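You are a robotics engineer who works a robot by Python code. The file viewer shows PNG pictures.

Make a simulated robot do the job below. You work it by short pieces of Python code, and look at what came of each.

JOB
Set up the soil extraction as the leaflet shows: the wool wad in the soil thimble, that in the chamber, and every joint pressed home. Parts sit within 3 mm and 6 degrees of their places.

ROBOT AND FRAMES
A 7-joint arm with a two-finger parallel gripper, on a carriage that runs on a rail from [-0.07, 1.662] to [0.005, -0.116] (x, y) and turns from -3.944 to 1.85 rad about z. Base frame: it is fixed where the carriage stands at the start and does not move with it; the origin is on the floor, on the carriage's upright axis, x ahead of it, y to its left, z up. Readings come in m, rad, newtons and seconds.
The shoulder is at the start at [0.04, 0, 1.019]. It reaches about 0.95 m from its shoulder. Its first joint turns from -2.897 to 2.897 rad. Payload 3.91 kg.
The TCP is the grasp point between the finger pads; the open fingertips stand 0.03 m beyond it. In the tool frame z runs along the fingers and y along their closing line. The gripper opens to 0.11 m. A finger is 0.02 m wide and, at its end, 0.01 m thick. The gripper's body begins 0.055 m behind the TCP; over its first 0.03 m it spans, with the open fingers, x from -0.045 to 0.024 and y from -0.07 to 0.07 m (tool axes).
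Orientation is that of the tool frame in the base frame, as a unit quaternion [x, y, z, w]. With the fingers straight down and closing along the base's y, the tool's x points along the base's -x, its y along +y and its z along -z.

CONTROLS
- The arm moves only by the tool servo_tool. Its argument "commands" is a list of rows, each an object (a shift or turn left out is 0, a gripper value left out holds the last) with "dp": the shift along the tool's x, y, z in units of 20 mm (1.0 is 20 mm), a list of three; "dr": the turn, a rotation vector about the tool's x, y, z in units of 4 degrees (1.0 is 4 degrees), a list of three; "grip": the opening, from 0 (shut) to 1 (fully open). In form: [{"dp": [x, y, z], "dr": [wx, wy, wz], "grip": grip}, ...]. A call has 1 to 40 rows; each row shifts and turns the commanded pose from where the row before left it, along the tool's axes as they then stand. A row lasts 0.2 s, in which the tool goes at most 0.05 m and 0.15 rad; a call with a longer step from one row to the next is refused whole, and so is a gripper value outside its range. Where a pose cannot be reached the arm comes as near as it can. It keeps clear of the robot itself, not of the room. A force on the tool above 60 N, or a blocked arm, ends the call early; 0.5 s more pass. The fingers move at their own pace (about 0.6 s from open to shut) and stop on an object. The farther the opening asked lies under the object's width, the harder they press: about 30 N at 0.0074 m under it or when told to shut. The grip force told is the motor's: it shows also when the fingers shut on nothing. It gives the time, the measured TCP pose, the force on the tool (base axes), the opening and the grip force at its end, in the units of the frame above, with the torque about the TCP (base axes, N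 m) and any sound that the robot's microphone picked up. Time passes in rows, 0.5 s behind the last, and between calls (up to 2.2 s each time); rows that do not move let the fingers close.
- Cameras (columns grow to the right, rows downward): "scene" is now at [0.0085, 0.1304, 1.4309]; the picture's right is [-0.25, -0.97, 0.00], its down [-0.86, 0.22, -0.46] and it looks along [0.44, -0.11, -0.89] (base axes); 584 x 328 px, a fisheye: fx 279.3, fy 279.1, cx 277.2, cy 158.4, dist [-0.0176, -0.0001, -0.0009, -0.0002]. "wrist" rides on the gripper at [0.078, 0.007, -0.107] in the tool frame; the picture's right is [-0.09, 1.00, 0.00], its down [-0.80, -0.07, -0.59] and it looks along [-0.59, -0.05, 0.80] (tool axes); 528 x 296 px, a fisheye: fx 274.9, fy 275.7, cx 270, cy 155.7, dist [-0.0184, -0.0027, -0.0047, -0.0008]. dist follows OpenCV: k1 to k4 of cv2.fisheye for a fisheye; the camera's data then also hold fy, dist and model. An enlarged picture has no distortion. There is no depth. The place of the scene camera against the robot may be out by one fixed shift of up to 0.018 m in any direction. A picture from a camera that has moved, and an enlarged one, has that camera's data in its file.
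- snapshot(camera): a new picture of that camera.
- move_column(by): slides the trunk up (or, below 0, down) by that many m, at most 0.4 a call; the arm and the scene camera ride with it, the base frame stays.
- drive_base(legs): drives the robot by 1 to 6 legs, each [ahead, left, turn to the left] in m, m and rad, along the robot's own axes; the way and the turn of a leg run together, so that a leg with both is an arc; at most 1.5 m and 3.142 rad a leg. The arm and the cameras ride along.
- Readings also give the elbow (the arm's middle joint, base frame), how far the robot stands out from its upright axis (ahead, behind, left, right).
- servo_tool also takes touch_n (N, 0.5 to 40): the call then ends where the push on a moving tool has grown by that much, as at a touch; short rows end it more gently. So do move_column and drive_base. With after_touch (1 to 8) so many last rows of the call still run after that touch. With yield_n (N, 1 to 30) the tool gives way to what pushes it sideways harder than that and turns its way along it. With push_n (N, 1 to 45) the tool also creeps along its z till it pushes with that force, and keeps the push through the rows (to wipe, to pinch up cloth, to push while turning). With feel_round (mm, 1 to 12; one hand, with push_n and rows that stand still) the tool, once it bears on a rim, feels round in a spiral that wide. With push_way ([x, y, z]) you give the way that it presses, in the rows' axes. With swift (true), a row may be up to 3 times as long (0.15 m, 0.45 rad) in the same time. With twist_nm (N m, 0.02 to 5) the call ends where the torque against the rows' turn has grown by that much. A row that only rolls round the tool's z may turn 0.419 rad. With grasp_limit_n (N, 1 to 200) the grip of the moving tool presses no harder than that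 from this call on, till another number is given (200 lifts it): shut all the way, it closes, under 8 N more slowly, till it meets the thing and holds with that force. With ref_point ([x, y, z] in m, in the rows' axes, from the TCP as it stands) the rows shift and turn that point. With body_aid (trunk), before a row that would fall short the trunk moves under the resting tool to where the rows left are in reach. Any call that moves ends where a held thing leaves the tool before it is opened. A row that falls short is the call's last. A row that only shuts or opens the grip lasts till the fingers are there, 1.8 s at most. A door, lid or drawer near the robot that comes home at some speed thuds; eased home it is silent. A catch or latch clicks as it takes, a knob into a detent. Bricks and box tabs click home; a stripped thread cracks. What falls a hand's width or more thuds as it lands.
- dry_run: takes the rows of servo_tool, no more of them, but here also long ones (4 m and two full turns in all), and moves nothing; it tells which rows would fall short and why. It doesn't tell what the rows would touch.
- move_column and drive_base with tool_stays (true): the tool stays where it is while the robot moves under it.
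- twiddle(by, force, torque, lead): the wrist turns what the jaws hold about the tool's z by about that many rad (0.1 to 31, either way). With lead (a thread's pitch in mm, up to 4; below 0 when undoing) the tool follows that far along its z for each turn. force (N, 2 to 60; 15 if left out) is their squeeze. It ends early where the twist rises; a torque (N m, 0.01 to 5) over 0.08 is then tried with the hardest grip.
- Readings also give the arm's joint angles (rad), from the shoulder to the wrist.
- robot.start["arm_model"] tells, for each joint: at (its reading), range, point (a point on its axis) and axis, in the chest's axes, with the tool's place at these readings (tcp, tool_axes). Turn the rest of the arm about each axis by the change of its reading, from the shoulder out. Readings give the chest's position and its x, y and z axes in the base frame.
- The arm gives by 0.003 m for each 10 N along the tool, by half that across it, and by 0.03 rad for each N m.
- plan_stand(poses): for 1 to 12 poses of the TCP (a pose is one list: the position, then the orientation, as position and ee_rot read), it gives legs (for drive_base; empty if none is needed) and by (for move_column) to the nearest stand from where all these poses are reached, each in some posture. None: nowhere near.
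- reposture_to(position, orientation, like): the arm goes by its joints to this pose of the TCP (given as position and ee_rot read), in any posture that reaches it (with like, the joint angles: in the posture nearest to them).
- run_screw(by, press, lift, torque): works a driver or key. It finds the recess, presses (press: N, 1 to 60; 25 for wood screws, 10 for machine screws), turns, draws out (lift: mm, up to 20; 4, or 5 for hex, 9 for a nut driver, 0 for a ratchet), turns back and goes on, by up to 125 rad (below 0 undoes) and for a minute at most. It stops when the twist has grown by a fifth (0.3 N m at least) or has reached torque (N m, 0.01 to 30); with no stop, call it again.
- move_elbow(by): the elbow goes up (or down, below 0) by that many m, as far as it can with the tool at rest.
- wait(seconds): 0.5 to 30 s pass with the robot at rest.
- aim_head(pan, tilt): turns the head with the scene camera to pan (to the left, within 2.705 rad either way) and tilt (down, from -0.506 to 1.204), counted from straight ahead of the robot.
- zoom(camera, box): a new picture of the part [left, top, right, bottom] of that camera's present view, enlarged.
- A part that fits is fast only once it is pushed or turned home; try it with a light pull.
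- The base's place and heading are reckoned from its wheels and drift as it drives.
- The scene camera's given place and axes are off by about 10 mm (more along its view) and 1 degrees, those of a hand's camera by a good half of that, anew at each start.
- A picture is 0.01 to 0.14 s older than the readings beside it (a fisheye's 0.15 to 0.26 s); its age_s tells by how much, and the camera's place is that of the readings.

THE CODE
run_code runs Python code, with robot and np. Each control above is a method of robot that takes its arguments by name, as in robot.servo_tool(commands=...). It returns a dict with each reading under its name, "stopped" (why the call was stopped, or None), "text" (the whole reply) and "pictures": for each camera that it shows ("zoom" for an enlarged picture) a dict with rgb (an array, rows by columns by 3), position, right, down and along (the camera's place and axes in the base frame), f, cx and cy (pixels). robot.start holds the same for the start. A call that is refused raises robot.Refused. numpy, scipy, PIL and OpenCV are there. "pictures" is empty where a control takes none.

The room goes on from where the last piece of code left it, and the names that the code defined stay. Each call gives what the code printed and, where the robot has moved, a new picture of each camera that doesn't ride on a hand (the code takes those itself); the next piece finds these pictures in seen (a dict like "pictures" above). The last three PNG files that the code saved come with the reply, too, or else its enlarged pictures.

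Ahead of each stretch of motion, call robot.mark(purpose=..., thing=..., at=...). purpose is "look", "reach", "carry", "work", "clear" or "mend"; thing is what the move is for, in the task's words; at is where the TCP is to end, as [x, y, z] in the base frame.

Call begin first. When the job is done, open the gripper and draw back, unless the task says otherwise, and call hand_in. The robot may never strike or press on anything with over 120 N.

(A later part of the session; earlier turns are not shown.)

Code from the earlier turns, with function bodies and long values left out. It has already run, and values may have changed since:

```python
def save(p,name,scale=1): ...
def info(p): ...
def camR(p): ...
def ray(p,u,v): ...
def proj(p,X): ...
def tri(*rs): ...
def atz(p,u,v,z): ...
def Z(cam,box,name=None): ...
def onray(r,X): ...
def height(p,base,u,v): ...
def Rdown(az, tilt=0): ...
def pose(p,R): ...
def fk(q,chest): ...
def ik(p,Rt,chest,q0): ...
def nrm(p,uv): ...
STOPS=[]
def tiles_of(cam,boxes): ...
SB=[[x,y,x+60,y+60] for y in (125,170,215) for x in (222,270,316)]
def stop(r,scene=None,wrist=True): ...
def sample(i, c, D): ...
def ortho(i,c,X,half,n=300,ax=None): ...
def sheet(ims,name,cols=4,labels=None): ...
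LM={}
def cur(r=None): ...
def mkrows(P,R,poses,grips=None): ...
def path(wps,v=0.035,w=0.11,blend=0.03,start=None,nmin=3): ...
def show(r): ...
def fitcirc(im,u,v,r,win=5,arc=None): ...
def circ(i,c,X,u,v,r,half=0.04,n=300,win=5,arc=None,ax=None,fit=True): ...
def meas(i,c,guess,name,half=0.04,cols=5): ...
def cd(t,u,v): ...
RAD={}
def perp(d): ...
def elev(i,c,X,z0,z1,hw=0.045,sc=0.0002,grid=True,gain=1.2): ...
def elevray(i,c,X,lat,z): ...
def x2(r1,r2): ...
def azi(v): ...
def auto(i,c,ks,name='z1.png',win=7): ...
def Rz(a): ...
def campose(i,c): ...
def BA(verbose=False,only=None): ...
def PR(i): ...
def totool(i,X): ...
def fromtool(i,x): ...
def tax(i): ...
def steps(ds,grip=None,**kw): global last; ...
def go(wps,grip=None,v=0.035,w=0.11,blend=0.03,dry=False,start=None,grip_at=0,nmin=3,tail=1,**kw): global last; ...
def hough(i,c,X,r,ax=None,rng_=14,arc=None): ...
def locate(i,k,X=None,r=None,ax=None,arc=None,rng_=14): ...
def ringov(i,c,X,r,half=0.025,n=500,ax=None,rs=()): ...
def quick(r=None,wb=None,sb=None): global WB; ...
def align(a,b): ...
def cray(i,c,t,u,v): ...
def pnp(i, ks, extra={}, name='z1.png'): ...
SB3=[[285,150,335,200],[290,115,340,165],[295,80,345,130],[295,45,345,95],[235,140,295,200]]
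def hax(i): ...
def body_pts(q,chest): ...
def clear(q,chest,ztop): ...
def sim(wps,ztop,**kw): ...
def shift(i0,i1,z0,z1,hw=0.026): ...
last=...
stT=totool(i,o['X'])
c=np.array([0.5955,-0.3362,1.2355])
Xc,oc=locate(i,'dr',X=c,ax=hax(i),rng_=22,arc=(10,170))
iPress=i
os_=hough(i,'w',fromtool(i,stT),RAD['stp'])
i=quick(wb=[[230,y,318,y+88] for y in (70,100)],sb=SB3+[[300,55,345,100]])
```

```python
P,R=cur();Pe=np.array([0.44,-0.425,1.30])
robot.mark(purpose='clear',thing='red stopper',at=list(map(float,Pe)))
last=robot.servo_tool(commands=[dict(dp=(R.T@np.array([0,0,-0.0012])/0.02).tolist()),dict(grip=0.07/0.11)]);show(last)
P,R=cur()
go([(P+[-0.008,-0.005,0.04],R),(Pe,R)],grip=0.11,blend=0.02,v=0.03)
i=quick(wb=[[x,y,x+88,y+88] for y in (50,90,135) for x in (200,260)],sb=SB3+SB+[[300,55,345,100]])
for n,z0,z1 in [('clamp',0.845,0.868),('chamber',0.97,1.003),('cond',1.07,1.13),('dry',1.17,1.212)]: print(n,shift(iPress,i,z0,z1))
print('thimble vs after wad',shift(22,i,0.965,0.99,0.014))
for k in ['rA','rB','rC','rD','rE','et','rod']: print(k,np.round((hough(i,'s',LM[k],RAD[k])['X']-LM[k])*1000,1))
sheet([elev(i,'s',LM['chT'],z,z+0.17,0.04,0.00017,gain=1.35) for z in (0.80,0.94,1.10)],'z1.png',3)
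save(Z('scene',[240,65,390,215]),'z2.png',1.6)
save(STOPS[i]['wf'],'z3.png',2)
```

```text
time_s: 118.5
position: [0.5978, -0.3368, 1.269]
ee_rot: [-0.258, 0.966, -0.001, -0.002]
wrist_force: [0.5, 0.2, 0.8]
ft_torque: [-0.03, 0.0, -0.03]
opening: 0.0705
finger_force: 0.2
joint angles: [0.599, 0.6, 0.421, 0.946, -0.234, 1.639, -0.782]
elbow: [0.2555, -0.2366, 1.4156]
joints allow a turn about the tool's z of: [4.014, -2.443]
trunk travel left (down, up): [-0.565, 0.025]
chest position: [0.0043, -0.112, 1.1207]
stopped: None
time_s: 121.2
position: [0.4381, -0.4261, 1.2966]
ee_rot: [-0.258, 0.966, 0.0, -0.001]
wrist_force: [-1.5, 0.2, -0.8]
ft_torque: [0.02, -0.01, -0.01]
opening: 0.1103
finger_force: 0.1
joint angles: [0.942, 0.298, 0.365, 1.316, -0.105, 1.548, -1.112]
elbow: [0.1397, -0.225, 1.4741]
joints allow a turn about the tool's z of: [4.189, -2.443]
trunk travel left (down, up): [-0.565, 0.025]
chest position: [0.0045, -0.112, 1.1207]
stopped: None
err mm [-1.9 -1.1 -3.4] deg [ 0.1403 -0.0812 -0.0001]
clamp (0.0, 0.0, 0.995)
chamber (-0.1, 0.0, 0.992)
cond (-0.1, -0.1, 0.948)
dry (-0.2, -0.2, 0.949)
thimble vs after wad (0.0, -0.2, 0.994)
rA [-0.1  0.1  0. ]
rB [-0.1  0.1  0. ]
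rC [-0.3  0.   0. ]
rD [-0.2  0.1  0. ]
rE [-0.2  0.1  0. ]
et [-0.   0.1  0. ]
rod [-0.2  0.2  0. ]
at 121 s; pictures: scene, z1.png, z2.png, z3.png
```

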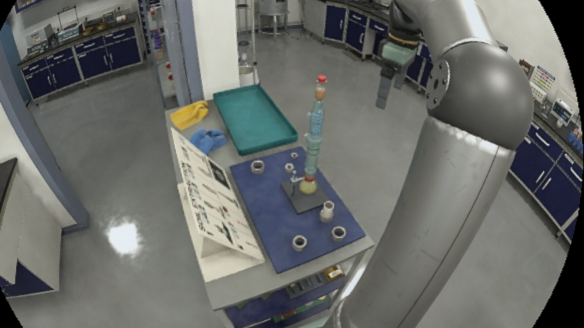

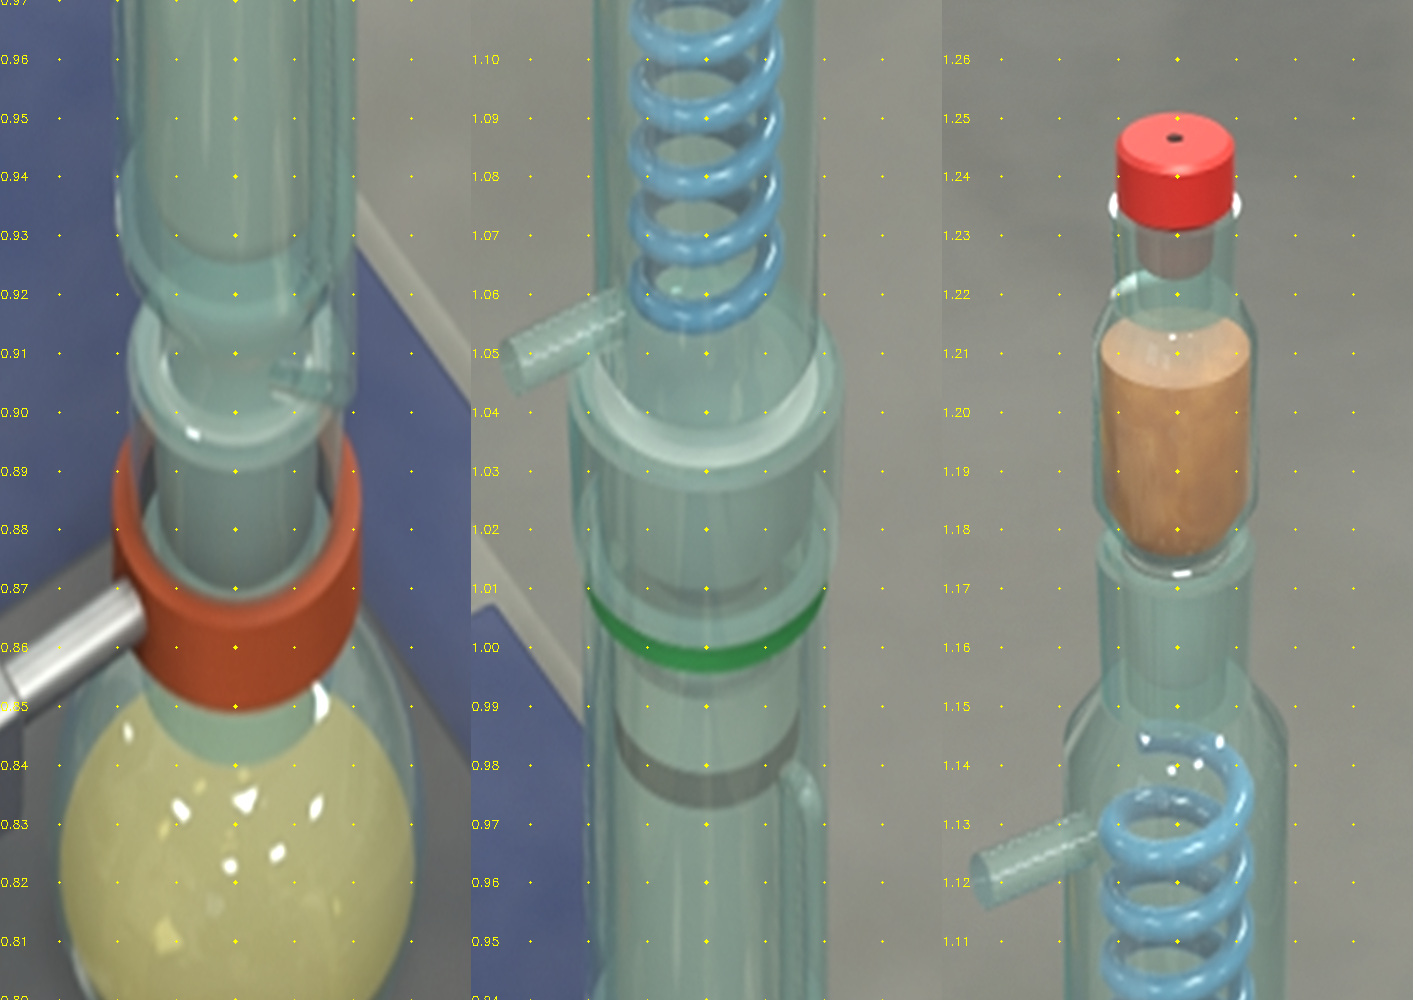

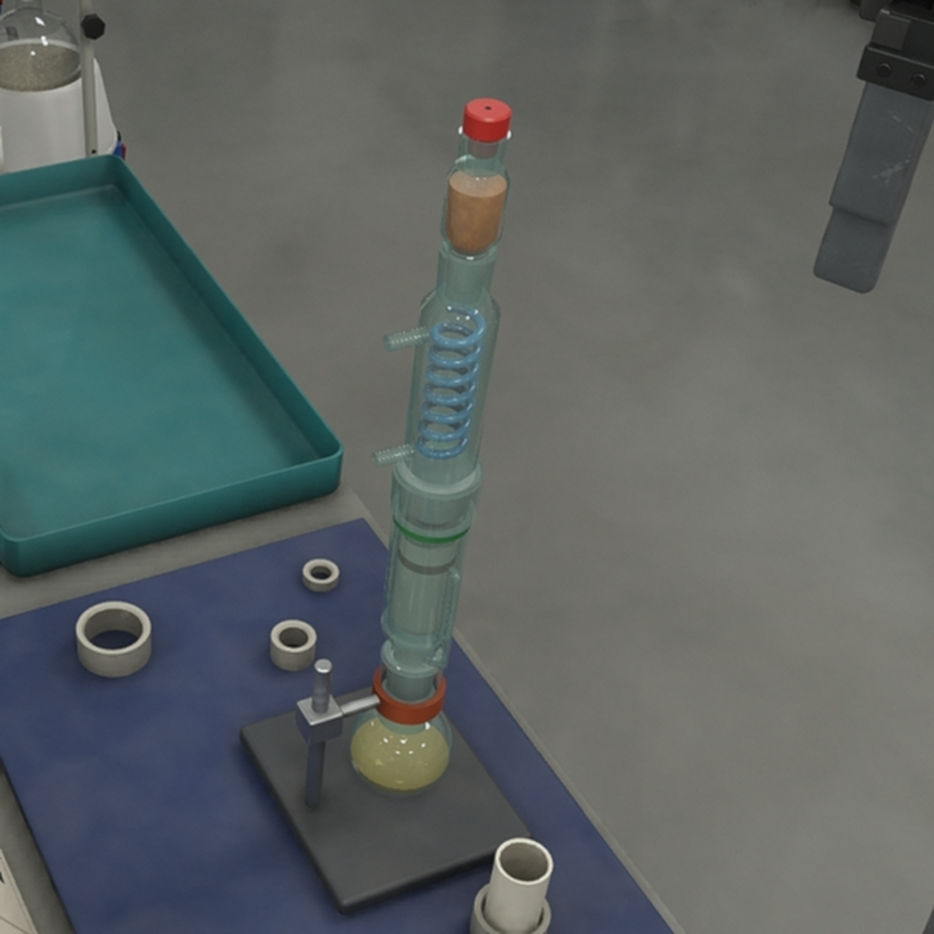

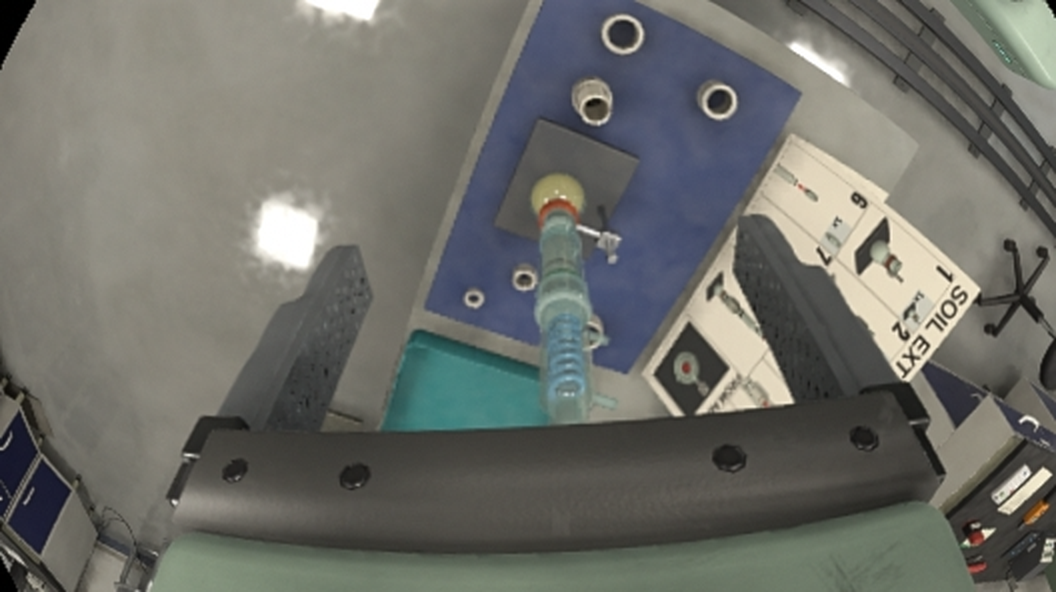

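Request:
hand_in()

```text
Handed in.
```

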